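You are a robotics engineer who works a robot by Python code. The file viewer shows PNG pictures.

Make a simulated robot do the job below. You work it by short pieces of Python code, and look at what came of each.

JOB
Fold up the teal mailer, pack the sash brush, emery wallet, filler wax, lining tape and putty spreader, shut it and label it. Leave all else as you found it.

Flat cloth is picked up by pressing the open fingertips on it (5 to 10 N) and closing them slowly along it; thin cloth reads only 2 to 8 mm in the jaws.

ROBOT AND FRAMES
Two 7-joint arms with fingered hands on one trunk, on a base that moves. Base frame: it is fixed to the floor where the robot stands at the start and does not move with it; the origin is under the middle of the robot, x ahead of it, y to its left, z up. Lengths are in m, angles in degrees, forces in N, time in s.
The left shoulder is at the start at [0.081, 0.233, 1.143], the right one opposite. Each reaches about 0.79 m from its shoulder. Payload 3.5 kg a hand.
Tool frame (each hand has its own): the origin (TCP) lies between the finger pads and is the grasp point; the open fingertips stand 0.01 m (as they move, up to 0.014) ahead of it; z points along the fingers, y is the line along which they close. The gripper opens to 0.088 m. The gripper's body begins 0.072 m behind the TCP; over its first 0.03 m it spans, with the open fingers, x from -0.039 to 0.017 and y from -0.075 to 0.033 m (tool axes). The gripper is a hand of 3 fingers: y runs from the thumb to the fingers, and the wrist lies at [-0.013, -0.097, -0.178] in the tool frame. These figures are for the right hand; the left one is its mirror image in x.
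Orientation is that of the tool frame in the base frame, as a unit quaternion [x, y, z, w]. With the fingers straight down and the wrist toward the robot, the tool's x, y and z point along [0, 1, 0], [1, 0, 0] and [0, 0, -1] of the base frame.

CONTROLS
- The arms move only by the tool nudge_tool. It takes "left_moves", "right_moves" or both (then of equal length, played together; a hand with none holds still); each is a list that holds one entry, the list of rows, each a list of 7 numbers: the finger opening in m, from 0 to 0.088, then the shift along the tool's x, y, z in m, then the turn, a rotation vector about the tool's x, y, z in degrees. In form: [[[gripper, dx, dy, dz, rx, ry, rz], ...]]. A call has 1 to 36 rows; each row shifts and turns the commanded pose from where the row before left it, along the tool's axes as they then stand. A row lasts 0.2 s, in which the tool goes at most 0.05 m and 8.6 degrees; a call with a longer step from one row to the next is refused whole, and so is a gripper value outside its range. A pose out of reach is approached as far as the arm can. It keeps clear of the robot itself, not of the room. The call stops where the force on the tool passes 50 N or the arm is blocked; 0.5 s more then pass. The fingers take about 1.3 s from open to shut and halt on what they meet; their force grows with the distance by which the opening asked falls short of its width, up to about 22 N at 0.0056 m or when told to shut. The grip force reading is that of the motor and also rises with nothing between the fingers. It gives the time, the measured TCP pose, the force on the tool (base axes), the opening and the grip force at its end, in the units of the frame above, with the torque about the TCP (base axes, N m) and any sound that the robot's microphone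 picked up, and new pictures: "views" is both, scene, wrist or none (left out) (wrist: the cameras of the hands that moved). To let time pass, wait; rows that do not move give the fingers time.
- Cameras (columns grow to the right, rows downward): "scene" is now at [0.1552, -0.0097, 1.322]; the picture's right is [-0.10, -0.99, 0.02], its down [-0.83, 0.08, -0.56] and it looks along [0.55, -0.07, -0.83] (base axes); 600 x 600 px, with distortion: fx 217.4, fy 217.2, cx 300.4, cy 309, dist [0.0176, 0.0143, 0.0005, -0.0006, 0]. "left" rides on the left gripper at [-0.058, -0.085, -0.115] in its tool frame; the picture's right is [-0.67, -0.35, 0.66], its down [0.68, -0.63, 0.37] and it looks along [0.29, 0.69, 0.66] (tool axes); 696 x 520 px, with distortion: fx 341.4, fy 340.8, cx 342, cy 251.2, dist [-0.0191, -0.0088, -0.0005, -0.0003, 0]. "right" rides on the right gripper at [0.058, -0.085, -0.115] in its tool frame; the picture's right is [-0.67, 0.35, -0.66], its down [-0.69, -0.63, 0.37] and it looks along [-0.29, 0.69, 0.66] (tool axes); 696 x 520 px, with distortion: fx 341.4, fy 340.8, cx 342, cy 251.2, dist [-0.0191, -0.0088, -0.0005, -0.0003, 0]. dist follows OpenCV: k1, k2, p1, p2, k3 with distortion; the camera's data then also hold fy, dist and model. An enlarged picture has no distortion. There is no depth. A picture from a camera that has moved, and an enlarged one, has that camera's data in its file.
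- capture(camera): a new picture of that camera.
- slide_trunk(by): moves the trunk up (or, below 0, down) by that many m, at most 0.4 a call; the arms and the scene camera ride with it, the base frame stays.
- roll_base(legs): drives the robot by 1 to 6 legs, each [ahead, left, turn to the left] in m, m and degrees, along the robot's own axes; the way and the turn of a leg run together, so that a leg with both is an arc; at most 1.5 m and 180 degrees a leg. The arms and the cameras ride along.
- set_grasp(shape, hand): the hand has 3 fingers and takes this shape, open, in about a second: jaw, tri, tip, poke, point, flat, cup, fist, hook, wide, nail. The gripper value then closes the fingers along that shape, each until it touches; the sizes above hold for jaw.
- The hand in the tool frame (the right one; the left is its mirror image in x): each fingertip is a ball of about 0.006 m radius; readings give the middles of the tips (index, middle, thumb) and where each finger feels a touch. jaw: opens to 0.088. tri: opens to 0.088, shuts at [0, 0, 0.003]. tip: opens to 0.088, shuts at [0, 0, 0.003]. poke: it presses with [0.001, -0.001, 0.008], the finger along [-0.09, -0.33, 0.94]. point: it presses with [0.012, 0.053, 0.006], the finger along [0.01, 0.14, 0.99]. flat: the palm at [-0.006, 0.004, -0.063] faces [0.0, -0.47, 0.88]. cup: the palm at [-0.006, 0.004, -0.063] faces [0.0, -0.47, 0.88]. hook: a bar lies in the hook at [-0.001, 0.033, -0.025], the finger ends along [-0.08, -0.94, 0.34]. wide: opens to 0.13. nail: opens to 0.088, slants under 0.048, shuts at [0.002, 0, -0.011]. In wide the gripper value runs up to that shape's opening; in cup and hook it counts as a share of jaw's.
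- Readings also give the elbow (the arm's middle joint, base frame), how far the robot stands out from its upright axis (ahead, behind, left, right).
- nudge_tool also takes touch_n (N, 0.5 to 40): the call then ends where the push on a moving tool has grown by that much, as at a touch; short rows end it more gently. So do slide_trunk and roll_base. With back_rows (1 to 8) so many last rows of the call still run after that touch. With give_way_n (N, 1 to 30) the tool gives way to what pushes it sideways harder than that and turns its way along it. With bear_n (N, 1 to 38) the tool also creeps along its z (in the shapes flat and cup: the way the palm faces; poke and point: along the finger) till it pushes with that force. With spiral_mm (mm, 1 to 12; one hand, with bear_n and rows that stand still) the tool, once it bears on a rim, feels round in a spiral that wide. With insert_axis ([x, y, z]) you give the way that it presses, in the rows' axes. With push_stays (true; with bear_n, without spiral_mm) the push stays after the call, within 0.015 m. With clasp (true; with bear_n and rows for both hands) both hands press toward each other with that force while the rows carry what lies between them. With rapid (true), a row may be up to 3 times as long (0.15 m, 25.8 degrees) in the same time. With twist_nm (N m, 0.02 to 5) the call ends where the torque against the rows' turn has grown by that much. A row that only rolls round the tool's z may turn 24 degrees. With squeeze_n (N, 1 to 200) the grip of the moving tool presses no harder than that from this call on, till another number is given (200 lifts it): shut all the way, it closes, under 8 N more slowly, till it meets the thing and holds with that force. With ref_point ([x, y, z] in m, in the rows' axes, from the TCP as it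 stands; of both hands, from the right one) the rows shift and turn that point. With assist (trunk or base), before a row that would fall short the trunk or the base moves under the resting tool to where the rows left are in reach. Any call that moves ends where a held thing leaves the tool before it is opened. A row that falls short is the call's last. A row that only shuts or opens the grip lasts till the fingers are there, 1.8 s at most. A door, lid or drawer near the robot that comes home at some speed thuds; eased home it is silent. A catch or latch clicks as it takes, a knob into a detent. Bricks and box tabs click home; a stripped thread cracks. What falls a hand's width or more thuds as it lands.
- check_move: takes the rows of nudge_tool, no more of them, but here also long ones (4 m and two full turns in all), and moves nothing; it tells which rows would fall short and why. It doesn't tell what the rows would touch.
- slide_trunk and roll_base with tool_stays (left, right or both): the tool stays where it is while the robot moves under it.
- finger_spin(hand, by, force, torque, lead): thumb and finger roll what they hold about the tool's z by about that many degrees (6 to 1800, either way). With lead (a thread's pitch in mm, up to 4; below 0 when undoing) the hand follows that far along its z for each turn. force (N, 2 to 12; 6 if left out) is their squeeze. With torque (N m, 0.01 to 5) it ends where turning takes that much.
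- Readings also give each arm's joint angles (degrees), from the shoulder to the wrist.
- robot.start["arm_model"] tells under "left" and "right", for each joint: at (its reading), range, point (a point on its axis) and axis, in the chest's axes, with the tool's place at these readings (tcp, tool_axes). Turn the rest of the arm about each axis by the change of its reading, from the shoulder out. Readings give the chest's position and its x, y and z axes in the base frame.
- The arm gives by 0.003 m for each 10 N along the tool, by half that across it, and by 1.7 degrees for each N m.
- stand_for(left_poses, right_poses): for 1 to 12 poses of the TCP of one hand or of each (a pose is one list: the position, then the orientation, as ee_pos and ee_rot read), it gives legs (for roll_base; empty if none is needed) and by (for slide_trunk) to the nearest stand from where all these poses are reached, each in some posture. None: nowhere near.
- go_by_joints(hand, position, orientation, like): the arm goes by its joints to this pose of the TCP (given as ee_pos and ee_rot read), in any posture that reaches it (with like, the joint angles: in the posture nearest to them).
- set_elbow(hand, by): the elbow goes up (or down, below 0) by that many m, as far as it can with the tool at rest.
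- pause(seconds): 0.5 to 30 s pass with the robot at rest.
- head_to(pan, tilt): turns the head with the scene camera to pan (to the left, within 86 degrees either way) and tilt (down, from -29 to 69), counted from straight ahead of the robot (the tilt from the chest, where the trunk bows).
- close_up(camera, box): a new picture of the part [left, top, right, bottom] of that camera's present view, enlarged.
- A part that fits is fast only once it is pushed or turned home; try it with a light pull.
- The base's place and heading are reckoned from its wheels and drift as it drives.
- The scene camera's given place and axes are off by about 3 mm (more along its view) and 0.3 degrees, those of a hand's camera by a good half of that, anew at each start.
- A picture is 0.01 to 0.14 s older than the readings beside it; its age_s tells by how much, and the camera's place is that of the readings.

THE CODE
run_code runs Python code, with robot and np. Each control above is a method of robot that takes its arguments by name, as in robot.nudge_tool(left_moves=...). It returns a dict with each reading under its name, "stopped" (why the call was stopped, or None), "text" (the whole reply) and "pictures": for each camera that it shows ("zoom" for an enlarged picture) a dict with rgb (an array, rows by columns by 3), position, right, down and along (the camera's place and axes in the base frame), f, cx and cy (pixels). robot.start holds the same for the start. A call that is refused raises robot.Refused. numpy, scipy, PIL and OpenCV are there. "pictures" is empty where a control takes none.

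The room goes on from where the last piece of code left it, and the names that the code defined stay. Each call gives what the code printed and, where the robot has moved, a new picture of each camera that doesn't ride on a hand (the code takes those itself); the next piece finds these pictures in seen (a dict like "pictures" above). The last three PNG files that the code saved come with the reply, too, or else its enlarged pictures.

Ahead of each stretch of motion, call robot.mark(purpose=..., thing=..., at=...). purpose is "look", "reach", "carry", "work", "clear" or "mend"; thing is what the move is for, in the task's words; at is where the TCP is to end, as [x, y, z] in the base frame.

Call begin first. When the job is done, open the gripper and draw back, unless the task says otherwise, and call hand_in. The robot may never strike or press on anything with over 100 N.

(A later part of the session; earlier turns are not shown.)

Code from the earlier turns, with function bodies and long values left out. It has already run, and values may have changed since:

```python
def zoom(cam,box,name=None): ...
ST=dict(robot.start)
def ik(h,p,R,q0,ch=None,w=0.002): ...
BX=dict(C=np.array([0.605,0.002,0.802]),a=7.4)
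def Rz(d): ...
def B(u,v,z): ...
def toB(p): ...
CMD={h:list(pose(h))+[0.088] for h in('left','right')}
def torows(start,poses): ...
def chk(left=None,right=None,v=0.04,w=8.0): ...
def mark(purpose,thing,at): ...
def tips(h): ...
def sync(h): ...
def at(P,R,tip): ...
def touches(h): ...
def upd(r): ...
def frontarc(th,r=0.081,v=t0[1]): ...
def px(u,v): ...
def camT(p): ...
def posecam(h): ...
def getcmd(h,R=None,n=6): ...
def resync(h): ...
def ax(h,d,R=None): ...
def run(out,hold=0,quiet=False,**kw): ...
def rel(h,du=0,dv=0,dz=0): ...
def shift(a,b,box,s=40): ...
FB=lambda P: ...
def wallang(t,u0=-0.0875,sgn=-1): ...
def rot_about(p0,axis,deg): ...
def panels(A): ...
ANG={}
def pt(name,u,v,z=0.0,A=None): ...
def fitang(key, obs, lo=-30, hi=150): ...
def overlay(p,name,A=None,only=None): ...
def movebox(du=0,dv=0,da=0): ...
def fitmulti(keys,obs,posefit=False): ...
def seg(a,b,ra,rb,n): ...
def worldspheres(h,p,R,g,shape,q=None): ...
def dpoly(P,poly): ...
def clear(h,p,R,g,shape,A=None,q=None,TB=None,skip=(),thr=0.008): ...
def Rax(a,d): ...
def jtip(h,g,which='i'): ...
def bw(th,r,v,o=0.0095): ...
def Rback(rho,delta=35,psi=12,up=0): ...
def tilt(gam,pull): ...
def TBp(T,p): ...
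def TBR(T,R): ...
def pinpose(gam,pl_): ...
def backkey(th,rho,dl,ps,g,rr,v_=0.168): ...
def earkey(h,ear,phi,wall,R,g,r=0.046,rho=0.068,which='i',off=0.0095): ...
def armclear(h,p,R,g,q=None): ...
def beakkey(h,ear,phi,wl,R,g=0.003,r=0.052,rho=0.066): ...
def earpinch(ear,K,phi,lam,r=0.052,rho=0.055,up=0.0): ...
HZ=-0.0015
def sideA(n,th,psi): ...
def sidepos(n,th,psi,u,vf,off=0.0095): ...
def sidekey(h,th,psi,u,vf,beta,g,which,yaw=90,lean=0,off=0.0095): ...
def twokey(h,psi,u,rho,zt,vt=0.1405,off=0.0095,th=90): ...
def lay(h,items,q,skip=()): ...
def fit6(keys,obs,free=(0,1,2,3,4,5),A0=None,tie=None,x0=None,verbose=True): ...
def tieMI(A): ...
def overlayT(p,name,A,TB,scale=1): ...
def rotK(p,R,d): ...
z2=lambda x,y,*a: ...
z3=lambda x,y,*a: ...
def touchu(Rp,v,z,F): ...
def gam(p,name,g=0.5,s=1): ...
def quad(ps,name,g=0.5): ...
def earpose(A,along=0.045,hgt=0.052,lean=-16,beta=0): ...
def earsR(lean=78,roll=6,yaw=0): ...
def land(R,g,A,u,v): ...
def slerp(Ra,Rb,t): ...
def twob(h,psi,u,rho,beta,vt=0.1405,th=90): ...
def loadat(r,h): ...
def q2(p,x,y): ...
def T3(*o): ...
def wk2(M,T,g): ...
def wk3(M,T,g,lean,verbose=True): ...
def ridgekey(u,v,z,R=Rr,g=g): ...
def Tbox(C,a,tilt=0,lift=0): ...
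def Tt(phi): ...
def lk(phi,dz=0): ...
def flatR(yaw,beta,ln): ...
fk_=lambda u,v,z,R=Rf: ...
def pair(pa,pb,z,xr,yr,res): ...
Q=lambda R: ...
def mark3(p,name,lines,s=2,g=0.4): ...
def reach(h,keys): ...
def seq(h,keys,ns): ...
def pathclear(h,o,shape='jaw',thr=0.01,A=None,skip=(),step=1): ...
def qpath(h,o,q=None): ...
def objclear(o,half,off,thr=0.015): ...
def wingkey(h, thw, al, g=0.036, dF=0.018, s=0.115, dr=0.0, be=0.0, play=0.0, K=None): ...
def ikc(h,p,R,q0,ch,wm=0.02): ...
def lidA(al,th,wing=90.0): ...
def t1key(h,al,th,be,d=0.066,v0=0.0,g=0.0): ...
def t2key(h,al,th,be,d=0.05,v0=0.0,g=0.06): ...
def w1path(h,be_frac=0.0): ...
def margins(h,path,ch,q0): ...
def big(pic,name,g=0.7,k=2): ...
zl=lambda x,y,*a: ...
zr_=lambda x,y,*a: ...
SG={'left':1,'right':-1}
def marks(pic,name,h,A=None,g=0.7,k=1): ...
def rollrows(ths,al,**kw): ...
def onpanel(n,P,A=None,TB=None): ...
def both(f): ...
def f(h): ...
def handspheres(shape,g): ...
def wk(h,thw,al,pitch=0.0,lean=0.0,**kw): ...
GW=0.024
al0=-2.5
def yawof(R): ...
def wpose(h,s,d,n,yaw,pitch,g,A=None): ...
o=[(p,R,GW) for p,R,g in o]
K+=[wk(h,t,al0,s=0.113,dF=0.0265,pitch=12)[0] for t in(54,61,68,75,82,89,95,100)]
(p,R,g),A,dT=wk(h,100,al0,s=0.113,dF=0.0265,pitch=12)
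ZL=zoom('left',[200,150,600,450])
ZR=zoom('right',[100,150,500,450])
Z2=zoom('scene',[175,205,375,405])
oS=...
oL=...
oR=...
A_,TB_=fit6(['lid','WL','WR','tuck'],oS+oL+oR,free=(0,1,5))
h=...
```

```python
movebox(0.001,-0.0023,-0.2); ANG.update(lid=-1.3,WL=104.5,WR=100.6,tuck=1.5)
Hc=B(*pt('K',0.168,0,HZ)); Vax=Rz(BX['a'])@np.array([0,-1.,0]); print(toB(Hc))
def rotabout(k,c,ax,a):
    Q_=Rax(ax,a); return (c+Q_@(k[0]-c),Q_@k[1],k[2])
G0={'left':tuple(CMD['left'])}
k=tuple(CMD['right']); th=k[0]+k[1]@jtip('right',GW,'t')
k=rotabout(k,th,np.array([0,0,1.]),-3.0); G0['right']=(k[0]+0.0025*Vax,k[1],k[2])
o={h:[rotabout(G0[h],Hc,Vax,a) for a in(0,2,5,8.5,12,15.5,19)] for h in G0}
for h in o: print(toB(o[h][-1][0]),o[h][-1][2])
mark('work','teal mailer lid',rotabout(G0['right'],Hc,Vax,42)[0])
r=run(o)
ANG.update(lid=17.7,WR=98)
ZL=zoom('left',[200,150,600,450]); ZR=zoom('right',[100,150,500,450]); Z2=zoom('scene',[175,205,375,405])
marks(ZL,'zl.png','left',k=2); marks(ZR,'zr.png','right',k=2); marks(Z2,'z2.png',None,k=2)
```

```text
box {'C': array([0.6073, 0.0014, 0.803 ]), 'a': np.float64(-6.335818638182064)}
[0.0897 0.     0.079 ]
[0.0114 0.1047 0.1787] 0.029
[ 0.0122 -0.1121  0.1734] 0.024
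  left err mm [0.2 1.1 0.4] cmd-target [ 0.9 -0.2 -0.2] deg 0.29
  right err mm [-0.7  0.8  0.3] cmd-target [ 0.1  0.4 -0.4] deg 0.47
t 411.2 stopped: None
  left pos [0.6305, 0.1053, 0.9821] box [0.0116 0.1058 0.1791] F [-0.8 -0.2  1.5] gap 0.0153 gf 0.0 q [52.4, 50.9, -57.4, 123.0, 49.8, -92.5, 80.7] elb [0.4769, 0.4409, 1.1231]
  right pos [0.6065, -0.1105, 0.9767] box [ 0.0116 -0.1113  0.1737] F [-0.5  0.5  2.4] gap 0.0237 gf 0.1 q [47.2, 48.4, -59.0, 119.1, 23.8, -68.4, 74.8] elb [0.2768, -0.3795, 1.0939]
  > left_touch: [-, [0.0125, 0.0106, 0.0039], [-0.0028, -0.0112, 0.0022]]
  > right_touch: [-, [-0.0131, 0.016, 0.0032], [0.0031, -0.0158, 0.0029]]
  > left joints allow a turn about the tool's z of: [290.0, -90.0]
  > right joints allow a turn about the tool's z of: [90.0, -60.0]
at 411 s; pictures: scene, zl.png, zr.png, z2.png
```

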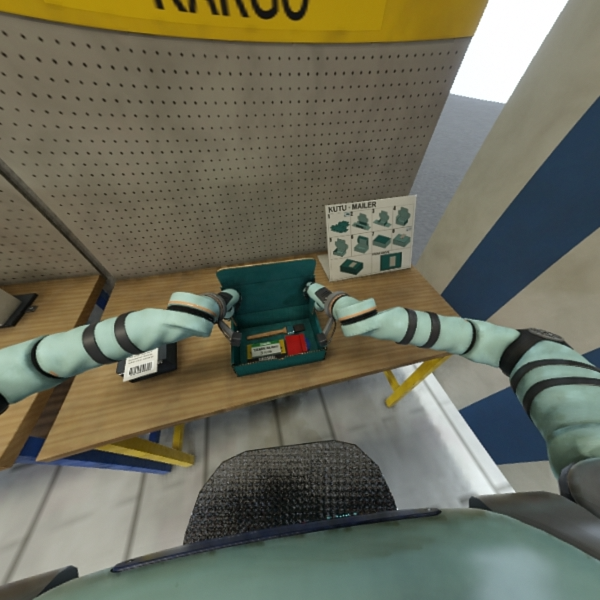

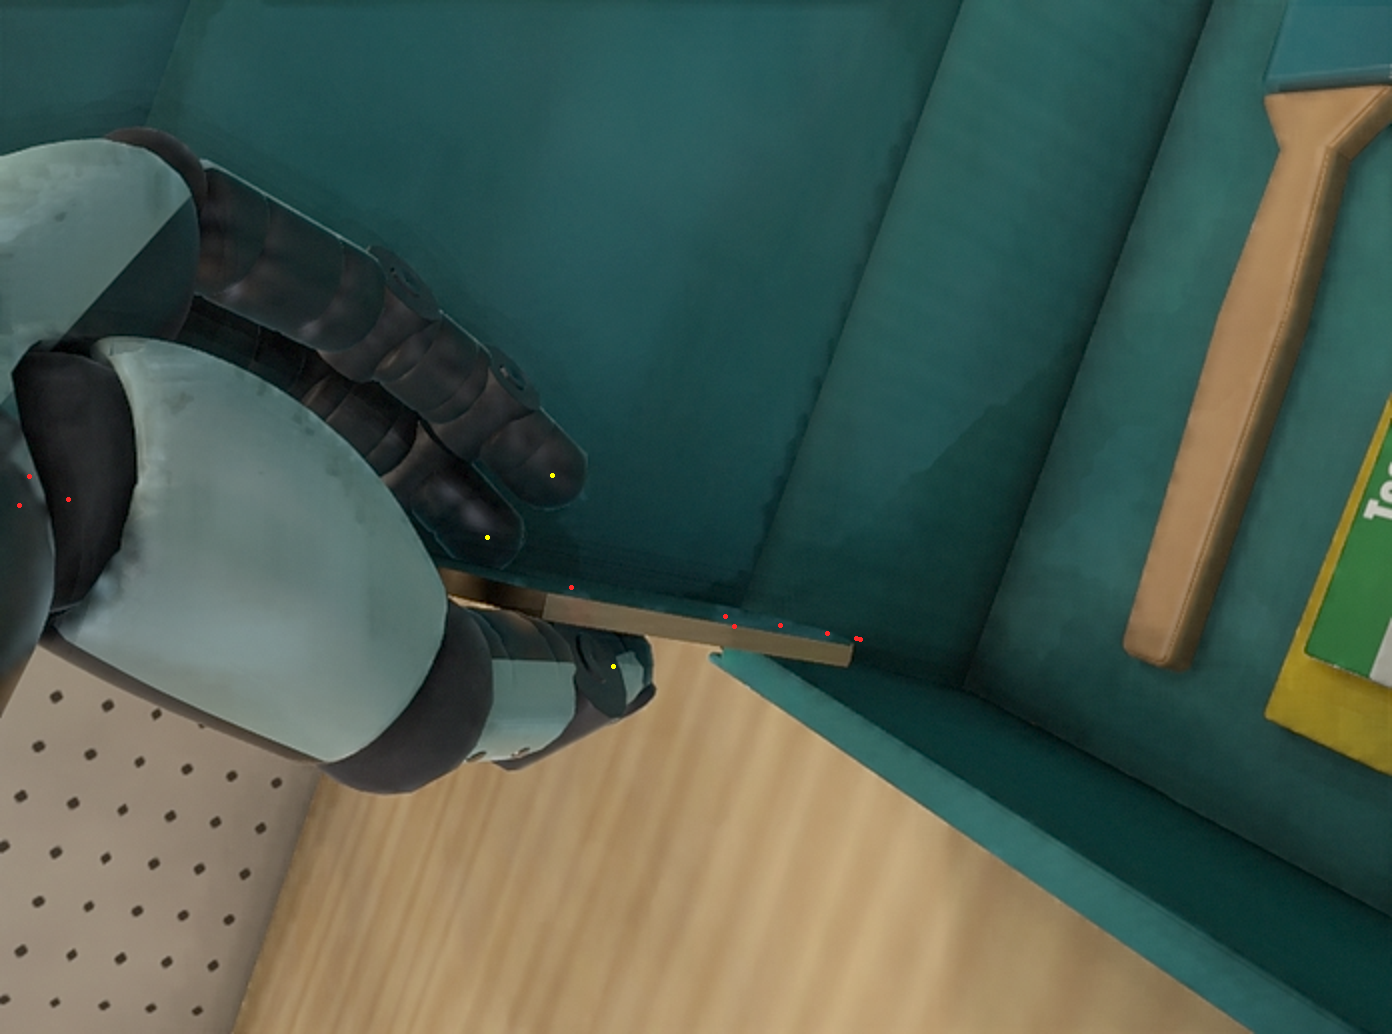

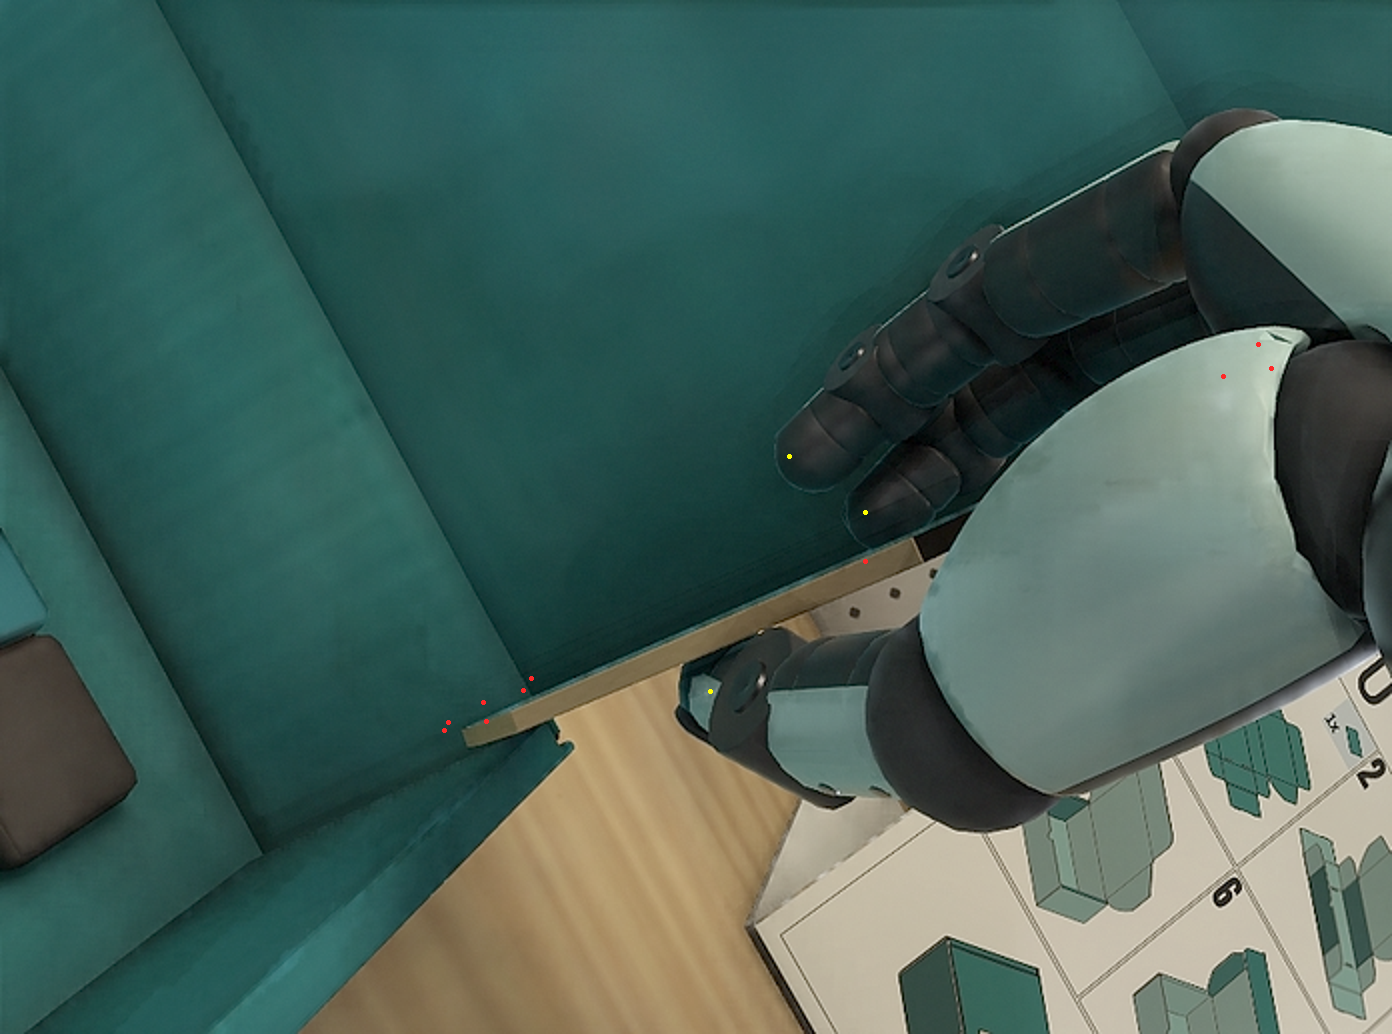

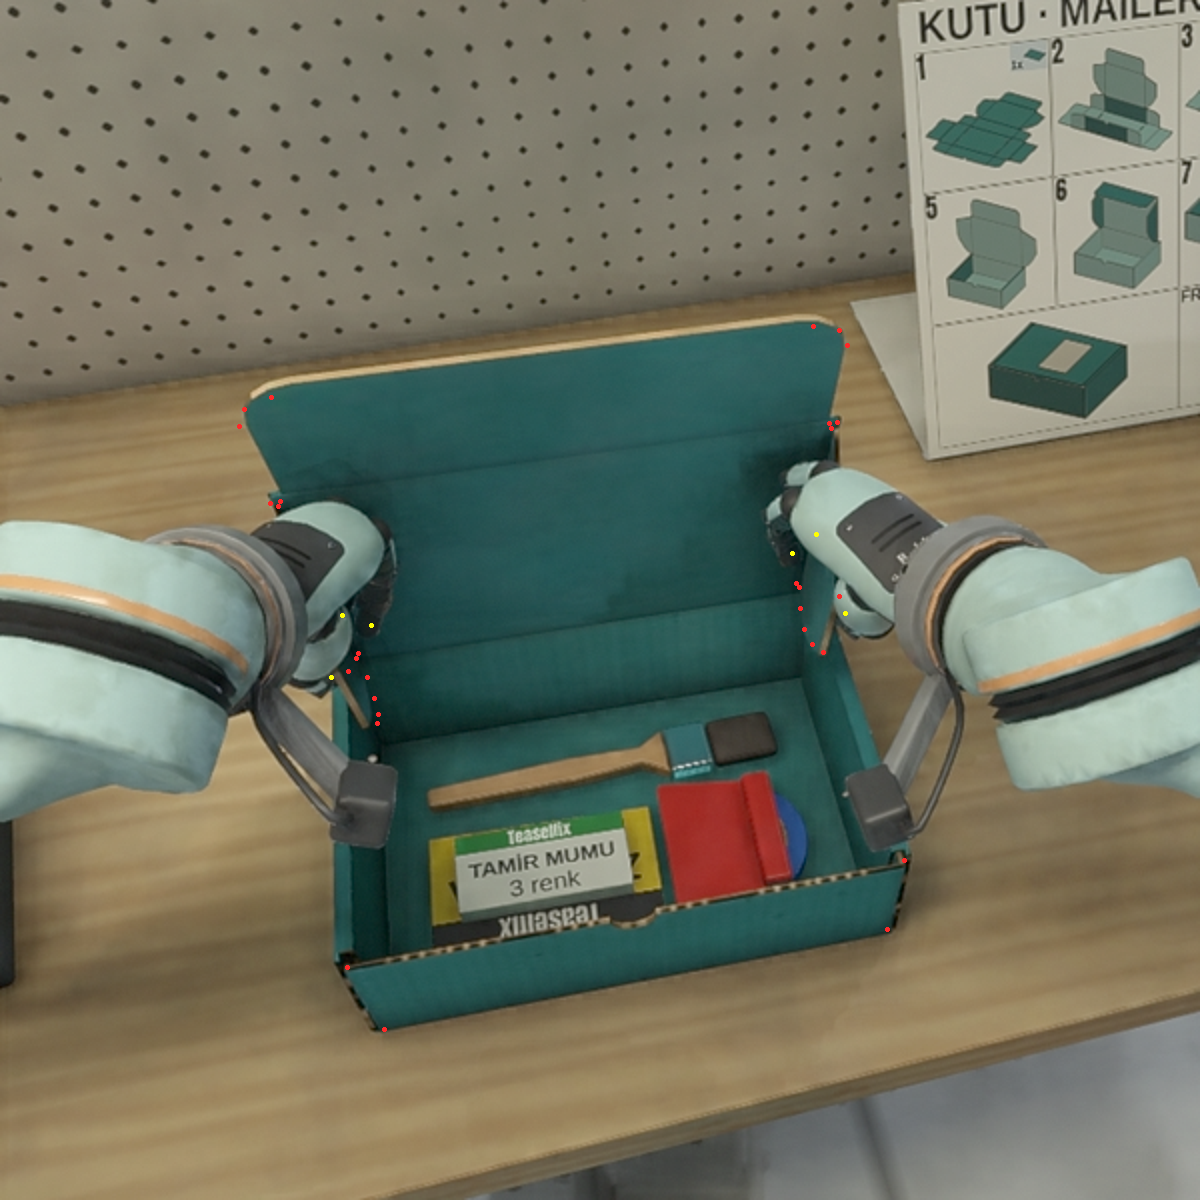

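```python
angs=(22.5,26,29.5,33,36.5,40,43)
o={h:[rotabout(G0[h],Hc,Vax,a) for a in angs] for h in G0}
for h in o:
    q=np.array(ST[h+'_joint angles'])
    for a_,(p,R,g) in zip(angs,o[h]):
        q,e1,e2=ik(h,p,R,q); A=dict(ANG); A['lid']=-1.3+a_
        print(h,a_,q.round(),round(e1,4),clear(h,p,R,0.016 if h=='left' else g,'jaw',A=A,q=q,thr=0.02,skip=('WL','WR','lid','tuck'))[:3])
print(robot.check_move(left_moves=[torows(CMD['left'],o['left'])],right_moves=[torows(CMD['right'],o['right'])])['text'][:300])
```

```text
left 22.5 [ 50.  50. -59. 124.  43. -92.  82.] 0.0 []
left 26 [ 48.  50. -60. 126.  37. -93.  84.] 0.0 []
left 29.5 [ 46.  49. -62. 127.  30. -93.  85.] 0.0 []
left 33 [ 44.  49. -64. 128.  23. -93.  87.] 0.0 []
left 36.5 [ 42.  48. -66. 128.  16. -93.  88.] 0.0 []
left 40 [ 40.  48. -68. 127.   9. -93.  90.] 0.0 []
left 43 [ 39.  47. -70. 126.   3. -93.  91.] 0.0 []
right 22.5 [ 44.  48. -59. 119.  16. -66.  76.] 0.0 []
right 26 [ 41.  47. -60. 120.   8. -65.  78.] 0.0 []
right 29.5 [ 38.  47. -60. 120.  -0. -64.  80.] 0.0 []
right 33 [ 35.  46. -61. 119.  -9. -62.  82.] 0.0 []
right 36.5 [ 32.  45. -61. 118. -17. -60.  85.] 0.0 []
right 40 [ 30.  45. -62. 117. -26. -59.  88.] 0.0 []
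right 43 [ 28.  44. -62. 115. -34. -58.  92.] 0.0 []
every row is in reach
left fingertips at the last pose, as now bent (base frame): [[0.606, 0.096, 0.944], [0.612, 0.108, 0.949], [0.589, 0.117, 0.931]]
right fingertips at the last pose, as now bent (base frame): [[0.589, -0.097, 0.946], [0.592, -0.111, 0.951], [0.566, -0.113, 0.921]]
at 411 s; pictures: scene
```

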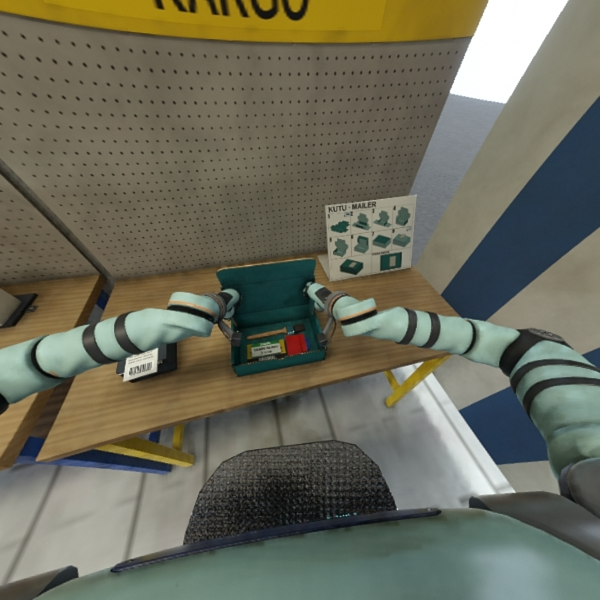

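```python
r=run(o)
ANG.update(lid=40.5)
ZL=zoom('left',[200,150,600,450]); ZR=zoom('right',[100,150,500,450]); Z2=zoom('scene',[175,235,375,435])
marks(ZL,'zl.png','left',k=2); marks(ZR,'zr.png','right',k=2); marks(Z2,'z2.png',None,k=2)
```

```text
left err mm [ 0.1 -0.3 -0.2] cmd-target [ 0.3 -0.1 -0.3] deg 0.29
  right err mm [-0.7  1.2 -0.6] cmd-target [-0.2  0.7 -0.2] deg 0.32
t 413.7 stopped: None
  left pos [0.5967, 0.1076, 0.941] box [-0.0223  0.1044  0.138 ] F [-0.4  1.   0.5] gap 0.0154 gf 0.6 q [38.6, 46.9, -70.1, 126.8, 2.5, -93.3, 91.4] elb [0.4312, 0.4514, 1.0561]
  right pos [0.575, -0.1066, 0.9361] box [-0.0202 -0.1109  0.1331] F [0.5 0.8 3.4] gap 0.0226 gf 0.1 q [27.5, 43.6, -61.7, 115.8, -33.9, -57.6, 90.6] elb [0.2015, -0.3603, 1.0214]
  > left_touch: [-, [0.0126, 0.0112, 0.0042], [-0.0034, -0.0122, 0.0027]]
  > right_touch: [-, [-0.0129, 0.0155, 0.0037], [0.0036, -0.0164, 0.0031]]
  > left joints allow a turn about the tool's z of: [110.0, -90.0]
  > right joints allow a turn about the tool's z of: [90.0, -130.0]
at 414 s; pictures: scene, zl.png, zr.png, z2.png
```

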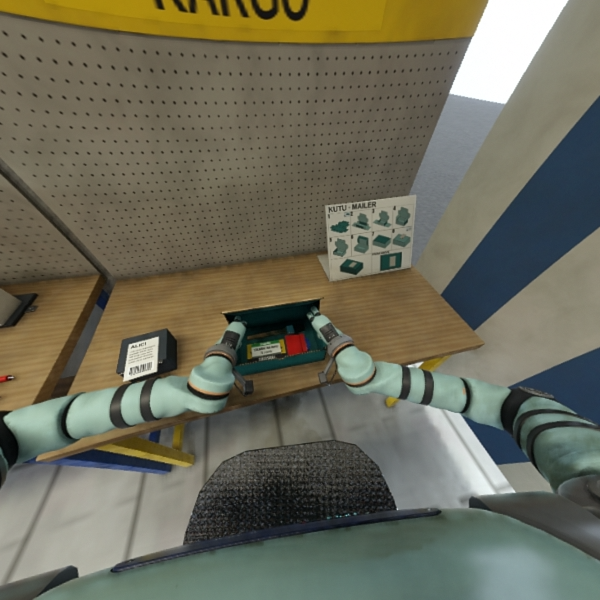

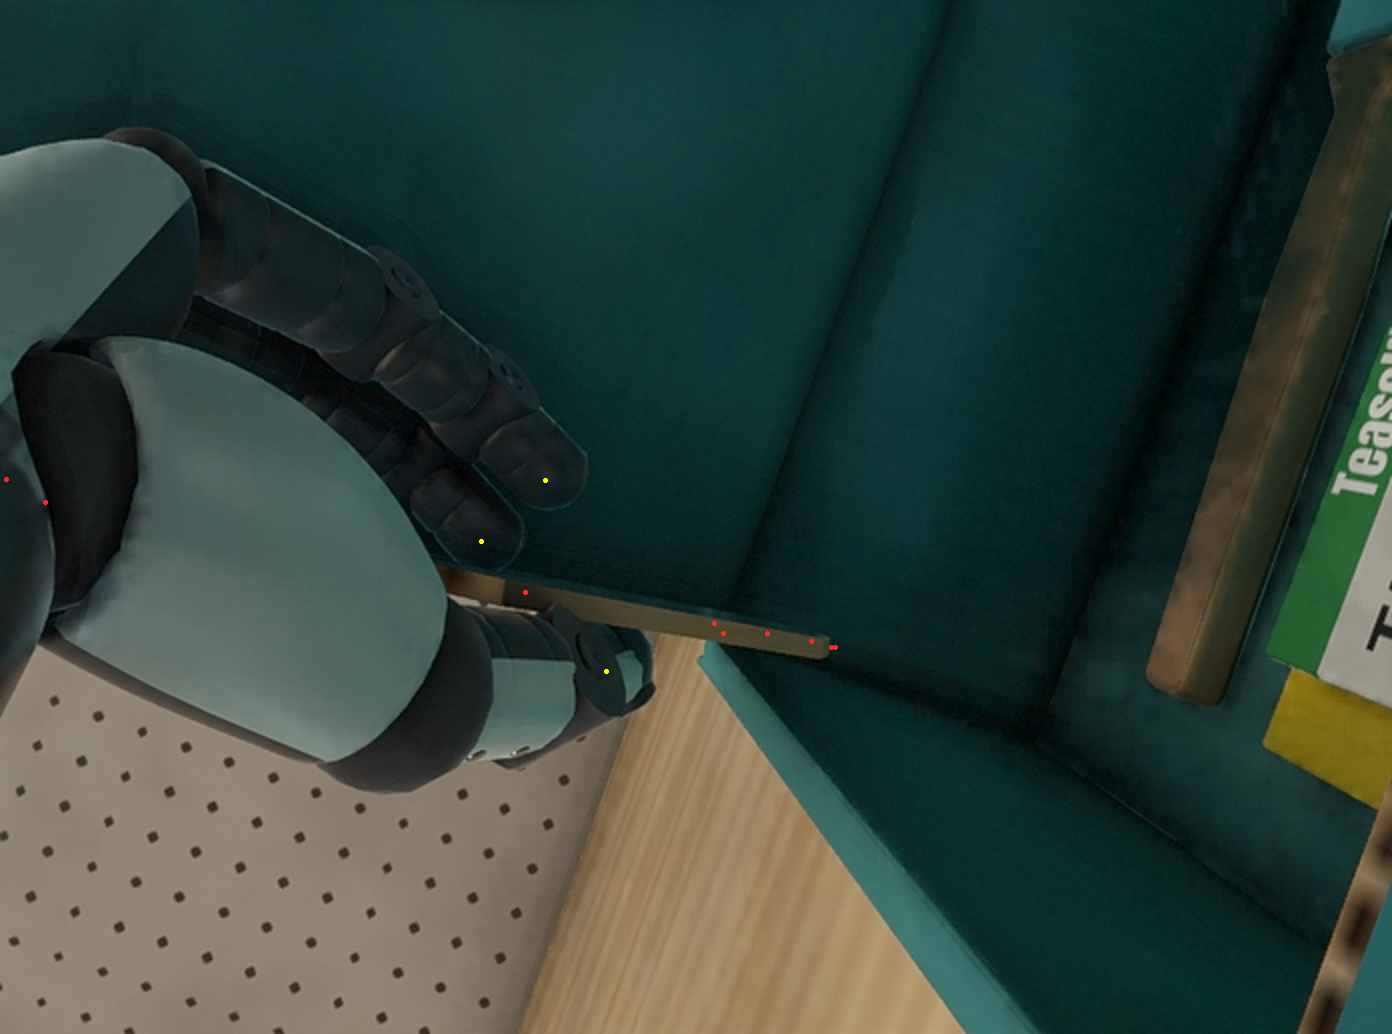

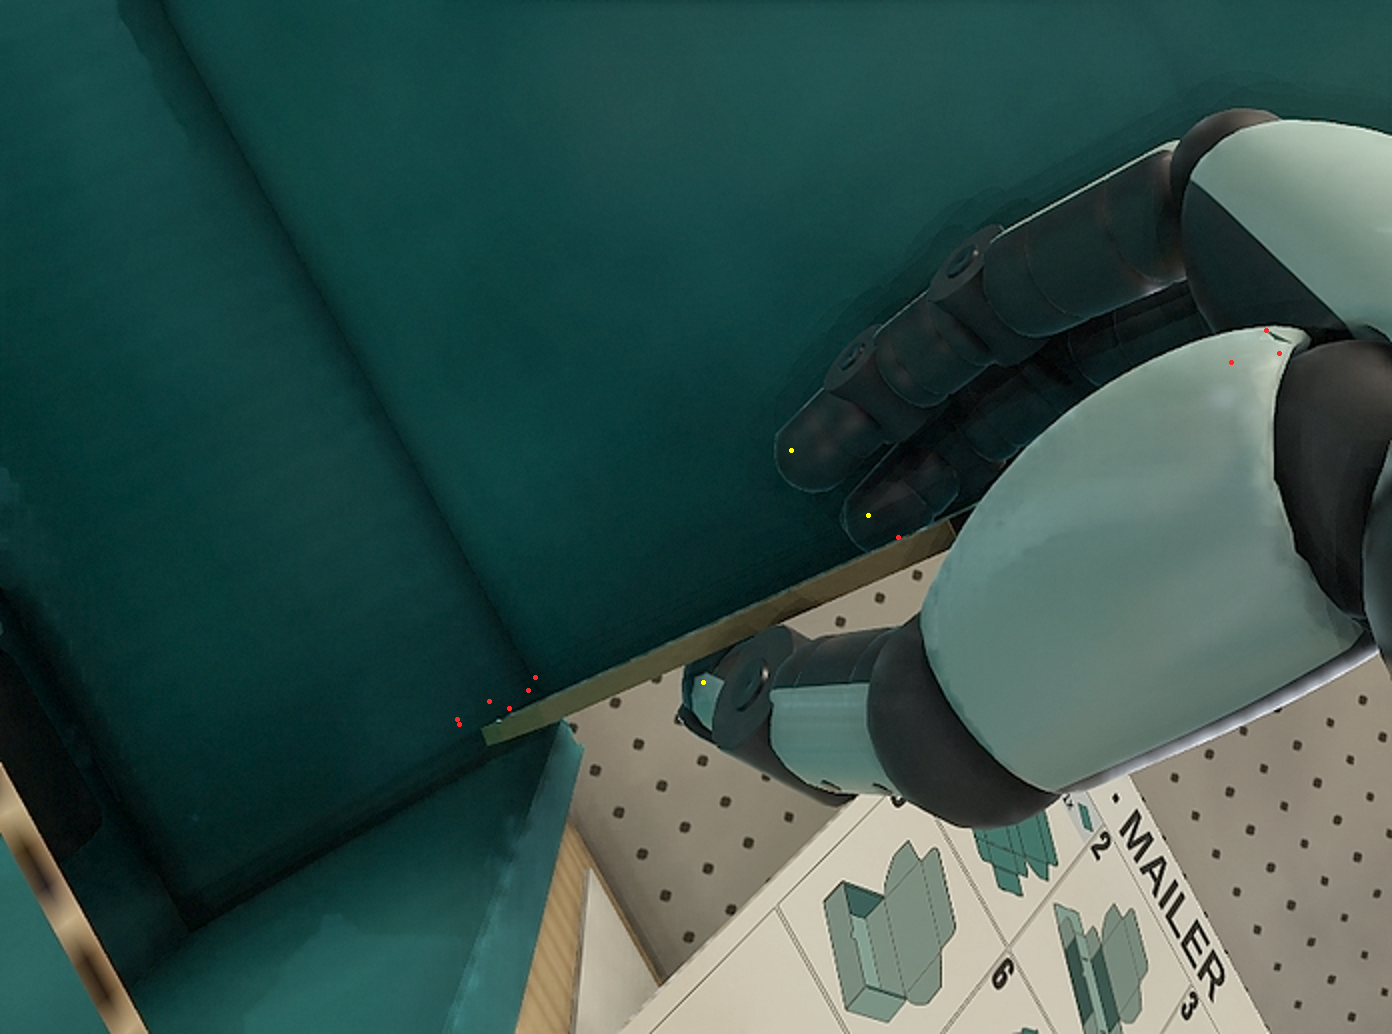

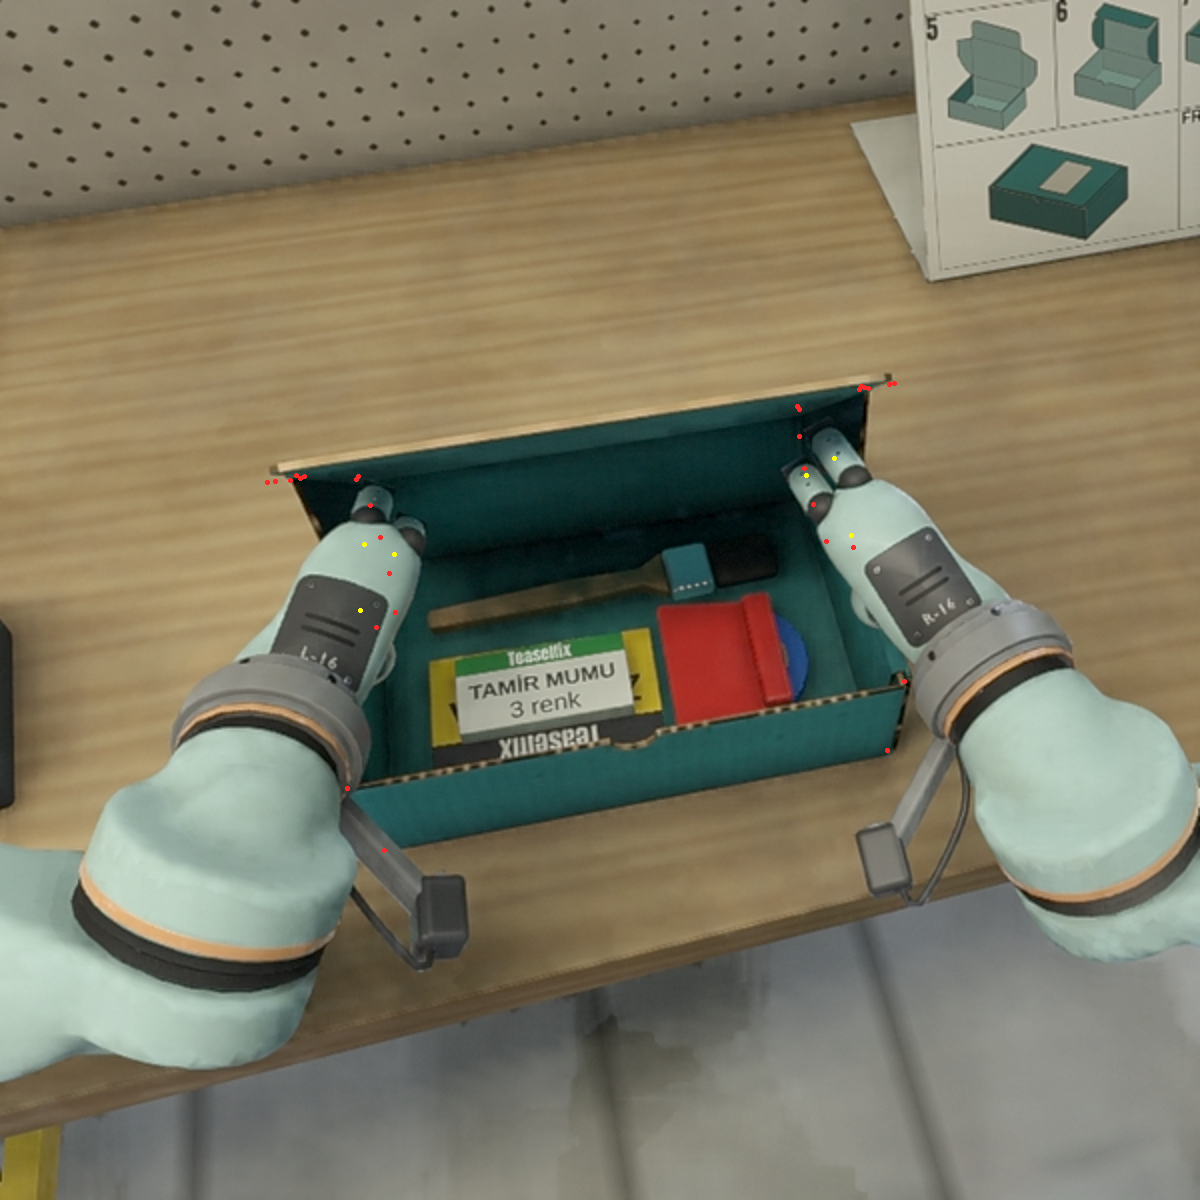

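```python
def release_rows(h,un):
    n='W'+h[0].upper(); T=panels(ANG)[n]
    c=B(*(T@[0.28,SG[h]*0.122,HZ,1])[:3]); es=Rz(BX['a'])@(T[:3,:3]@[1,0,0])
    k0=tuple(CMD[h]); K=[]
    for f in(1/3,2/3,1): K.append(rotabout(k0,c,es,-SG[h]*un*f))
    k=K[-1]; fw=Rz(BX['a'])@np.array([-1,0,0.]); ow=Rz(BX['a'])@np.array([0,SG[h],0.])
    for ex,d,dz,do in((6,0.003,0.001,0),(10,0.015,0.004,0),(12,0.035,0.010,0),(12,0.06,0.02,0.001),(12,0.085,0.032,0.004)):
        kk=rotabout(k,k[0],es,-SG[h]*ex); K.append((kk[0]+d*fw+[0,0,dz]+do*ow,kk[1],kk[2]))
    return K
ANG.update(WL=104,WR=98)
o={'left':release_rows('left',16),'right':release_rows('right',10)}
for h in o:
    q=np.array(ST[h+'_joint angles'])
    for i,(p,R,g) in enumerate(o[h]):
        A=dict(ANG); f=min(1,(i+1)/3); A['WL']=104-15.5*f; A['WR']=98-9.5*f
        q,e1,e2=ik(h,p,R,q)
        print(h,i,toB(p).round(3),q.round(),round(e1,4),clear(h,p,R,0.016 if (h=='left' and i<4) else g,'jaw',A=A,q=q,thr=0.005)[:4])
print(robot.check_move(left_moves=[torows(CMD['left'],o['left'])],right_moves=[torows(CMD['right'],o['right'])])['text'][:300])
```

```text
left 0 [-0.023  0.109  0.137] [ 41.  50. -73. 127.   3. -88.  88.] 0.0 [(-3.0, 'ttip', 'WL'), (-0.6, 'tmid', 'WL'), (0.3, 'mtip', 'WL'), (3.4, 'mknu', 'lid')]
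left 1 [-0.024  0.114  0.137] [ 43.  53. -75. 128.   3. -84.  85.] 0.0 [(-2.8, 'ttip', 'WL'), (-0.4, 'tmid', 'WL'), (0.2, 'mtip', 'WL'), (4.2, 'mmid', 'WL')]
left 2 [-0.025  0.119  0.136] [ 46.  56. -77. 129.   2. -79.  81.] 0.0 [(-2.6, 'ttip', 'WL'), (-0.2, 'tmid', 'WL'), (0.1, 'mtip', 'WL'), (4.1, 'mmid', 'WL')]
left 3 [-0.028  0.119  0.137] [ 49.  59. -80. 129.   3. -75.  77.] 0.0 [(-1.7, 'ttip', 'WL'), (1.4, 'tmid', 'WL'), (2.0, 'mtip', 'WL')]
left 4 [-0.04   0.119  0.14 ] [ 50.  60. -81. 132.   3. -74.  74.] 0.0 [(4.1, 'ttip', 'WL')]
left 5 [-0.06   0.119  0.146] [ 49.  61. -82. 136.   4. -77.  72.] 0.0 []
left 6 [-0.085  0.12   0.156] [ 47.  61. -82. 141.   5. -83.  73.] 0.0 []
left 7 [-0.11   0.123  0.168] [-19. -11. -16. 144.  30. -73. -45.] 0.0 []
right 0 [-0.02  -0.114  0.133] [ 29.  46. -63. 115. -34. -55.  90.] 0.0 [(-2.5, 'mtip', 'WR'), (-2.4, 'ttip', 'WR'), (-2.0, 'mmid', 'WR'), (-1.5, 'mprox', 'WR')]
right 1 [-0.02  -0.117  0.133] [ 30.  48. -64. 115. -35. -52.  89.] 0.0 [(-2.6, 'mtip', 'WR'), (-2.2, 'ttip', 'WR'), (-2.1, 'mmid', 'WR'), (-1.6, 'mprox', 'WR')]
right 2 [-0.021 -0.12   0.133] [ 32.  50. -65. 115. -36. -49.  89.] 0.0 [(-2.7, 'mtip', 'WR'), (-2.2, 'mmid', 'WR'), (-2.0, 'ttip', 'WR'), (-1.6, 'mprox', 'WR')]
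right 3 [-0.024 -0.12   0.134] [ 34.  53. -67. 116. -36. -44.  86.] 0.0 [(-0.6, 'ttip', 'WR'), (-0.4, 'mtip', 'WR'), (0.4, 'mmid', 'WR'), (1.9, 'mprox', 'WR')]
right 4 [-0.036 -0.12   0.137] [ 36.  56. -69. 119. -36. -42.  85.] 0.0 [(0.4, 'ttip', 'WR'), (1.3, 'mtip', 'WR'), (2.2, 'mmid', 'WR')]
right 5 [-0.056 -0.12   0.143] [ 35.  59. -70. 123. -36. -43.  83.] 0.0 [(2.3, 'mtip', 'WR')]
right 6 [-0.081 -0.121  0.153] [ 33.  61. -70. 129. -34. -46.  82.] 0.0 []
right 7 [-0.106 -0.124  0.165] [ 31.  64. -70. 134. -34. -49.  81.] 0.0 []
left hand would fall short: row 8 (row 8: joint 4 at its end (1 is at the shoulder); short by 0.016 m and 0.0 degrees; the last pose is in reach with the trunk moved by 0.05 m; with assist the robot looks for a place from which the rows are in reach)
left fingertips at the last pose, as now bent (ba
at 414 s; pictures: scene
```

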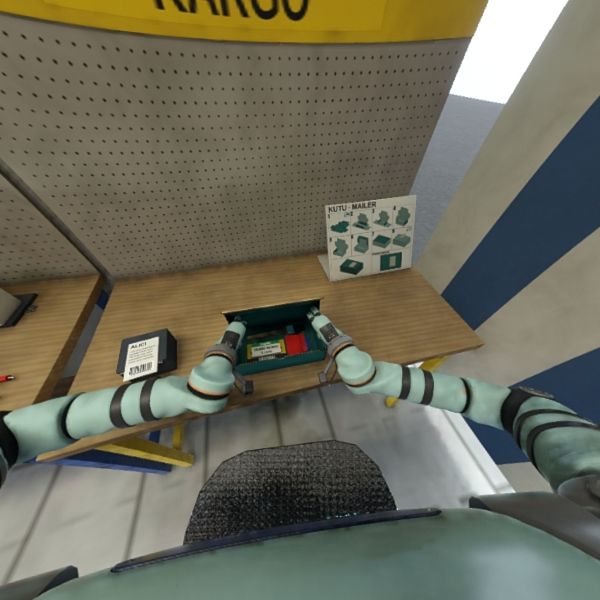

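```python
def release_rows(h,un,xs):
    n='W'+h[0].upper(); T=panels(ANG)[n]
    c=B(*(T@[0.28,SG[h]*0.122,HZ,1])[:3]); es=Rz(BX['a'])@(T[:3,:3]@[1,0,0])
    k0=tuple(CMD[h]); K=[]
    for f in(1/3,2/3,1): K.append(rotabout(k0,c,es,-SG[h]*un*f))
    k=K[-1]; fw=Rz(BX['a'])@np.array([-1,0,0.]); ow=Rz(BX['a'])@np.array([0,SG[h],0.])
    for ex,d,dz,do in zip(xs,(0.0,0.008,0.03,0.055),(0,0.002,0.008,0.018),(0,0,0,0.001)):
        kk=rotabout(k,k[0],es,-SG[h]*ex); K.append((kk[0]+d*fw+[0,0,dz]+do*ow,kk[1],kk[2]))
    return K
o={'left':release_rows('left',16,(7,13,15,15)),'right':release_rows('right',10,(8,14,16,16))}
t=robot.check_move(left_moves=[torows(CMD['left'],o['left'])],right_moves=[torows(CMD['right'],o['right'])])['text']; print(t[:200])
mark('clear','teal mailer lid wings',o['right'][-1][0])
r=run(o,hold=1)
ZL=zoom('left',[60,0,696,480]); ZR=zoom('right',[0,0,636,480]); Z2=zoom('scene',[175,235,375,435])
big(ZL,'zl.png',0.6); big(ZR,'zr.png',0.6); big(Z2,'z2.png')
```

```text
every row is in reach
left fingertips at the last pose, as now bent (base frame): [[0.545, 0.114, 0.955], [0.554, 0.12, 0.963], [0.539, 0.143, 0.951]]
right fingertips at the last pose, as now bent (b
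  left err mm [-1.3 -3.   0.3] cmd-target [-0.6 -0.7 -0.7] deg 0.5
  right err mm [0.3 2.1 1.1] cmd-target [ 0.5 -0.6  0.1] deg 0.54
t 415.8 stopped: None
  left pos [0.5399, 0.1268, 0.9577] box [-0.0808  0.1172  0.1547] F [-0.6 -0.5 -0.2] gap 0.0269 gf 0.1 q [49.2, 61.9, -83.9, 141.1, 4.4, -80.8, 71.3] elb [0.4468, 0.4924, 1.1341]
  right pos [0.5194, -0.1089, 0.955] box [-0.0752 -0.1193  0.152 ] F [ 0.6 -0.2  0.4] gap 0.0226 gf 0.0 q [35.8, 62.7, -71.6, 128.5, -33.7, -43.2, 79.6] elb [0.1971, -0.421, 1.104]
  > left joints allow a turn about the tool's z of: [190.0, -130.0]
  > right joints allow a turn about the tool's z of: [120.0, -110.0]
at 416 s; pictures: scene, zl.png, zr.png, z2.png
```

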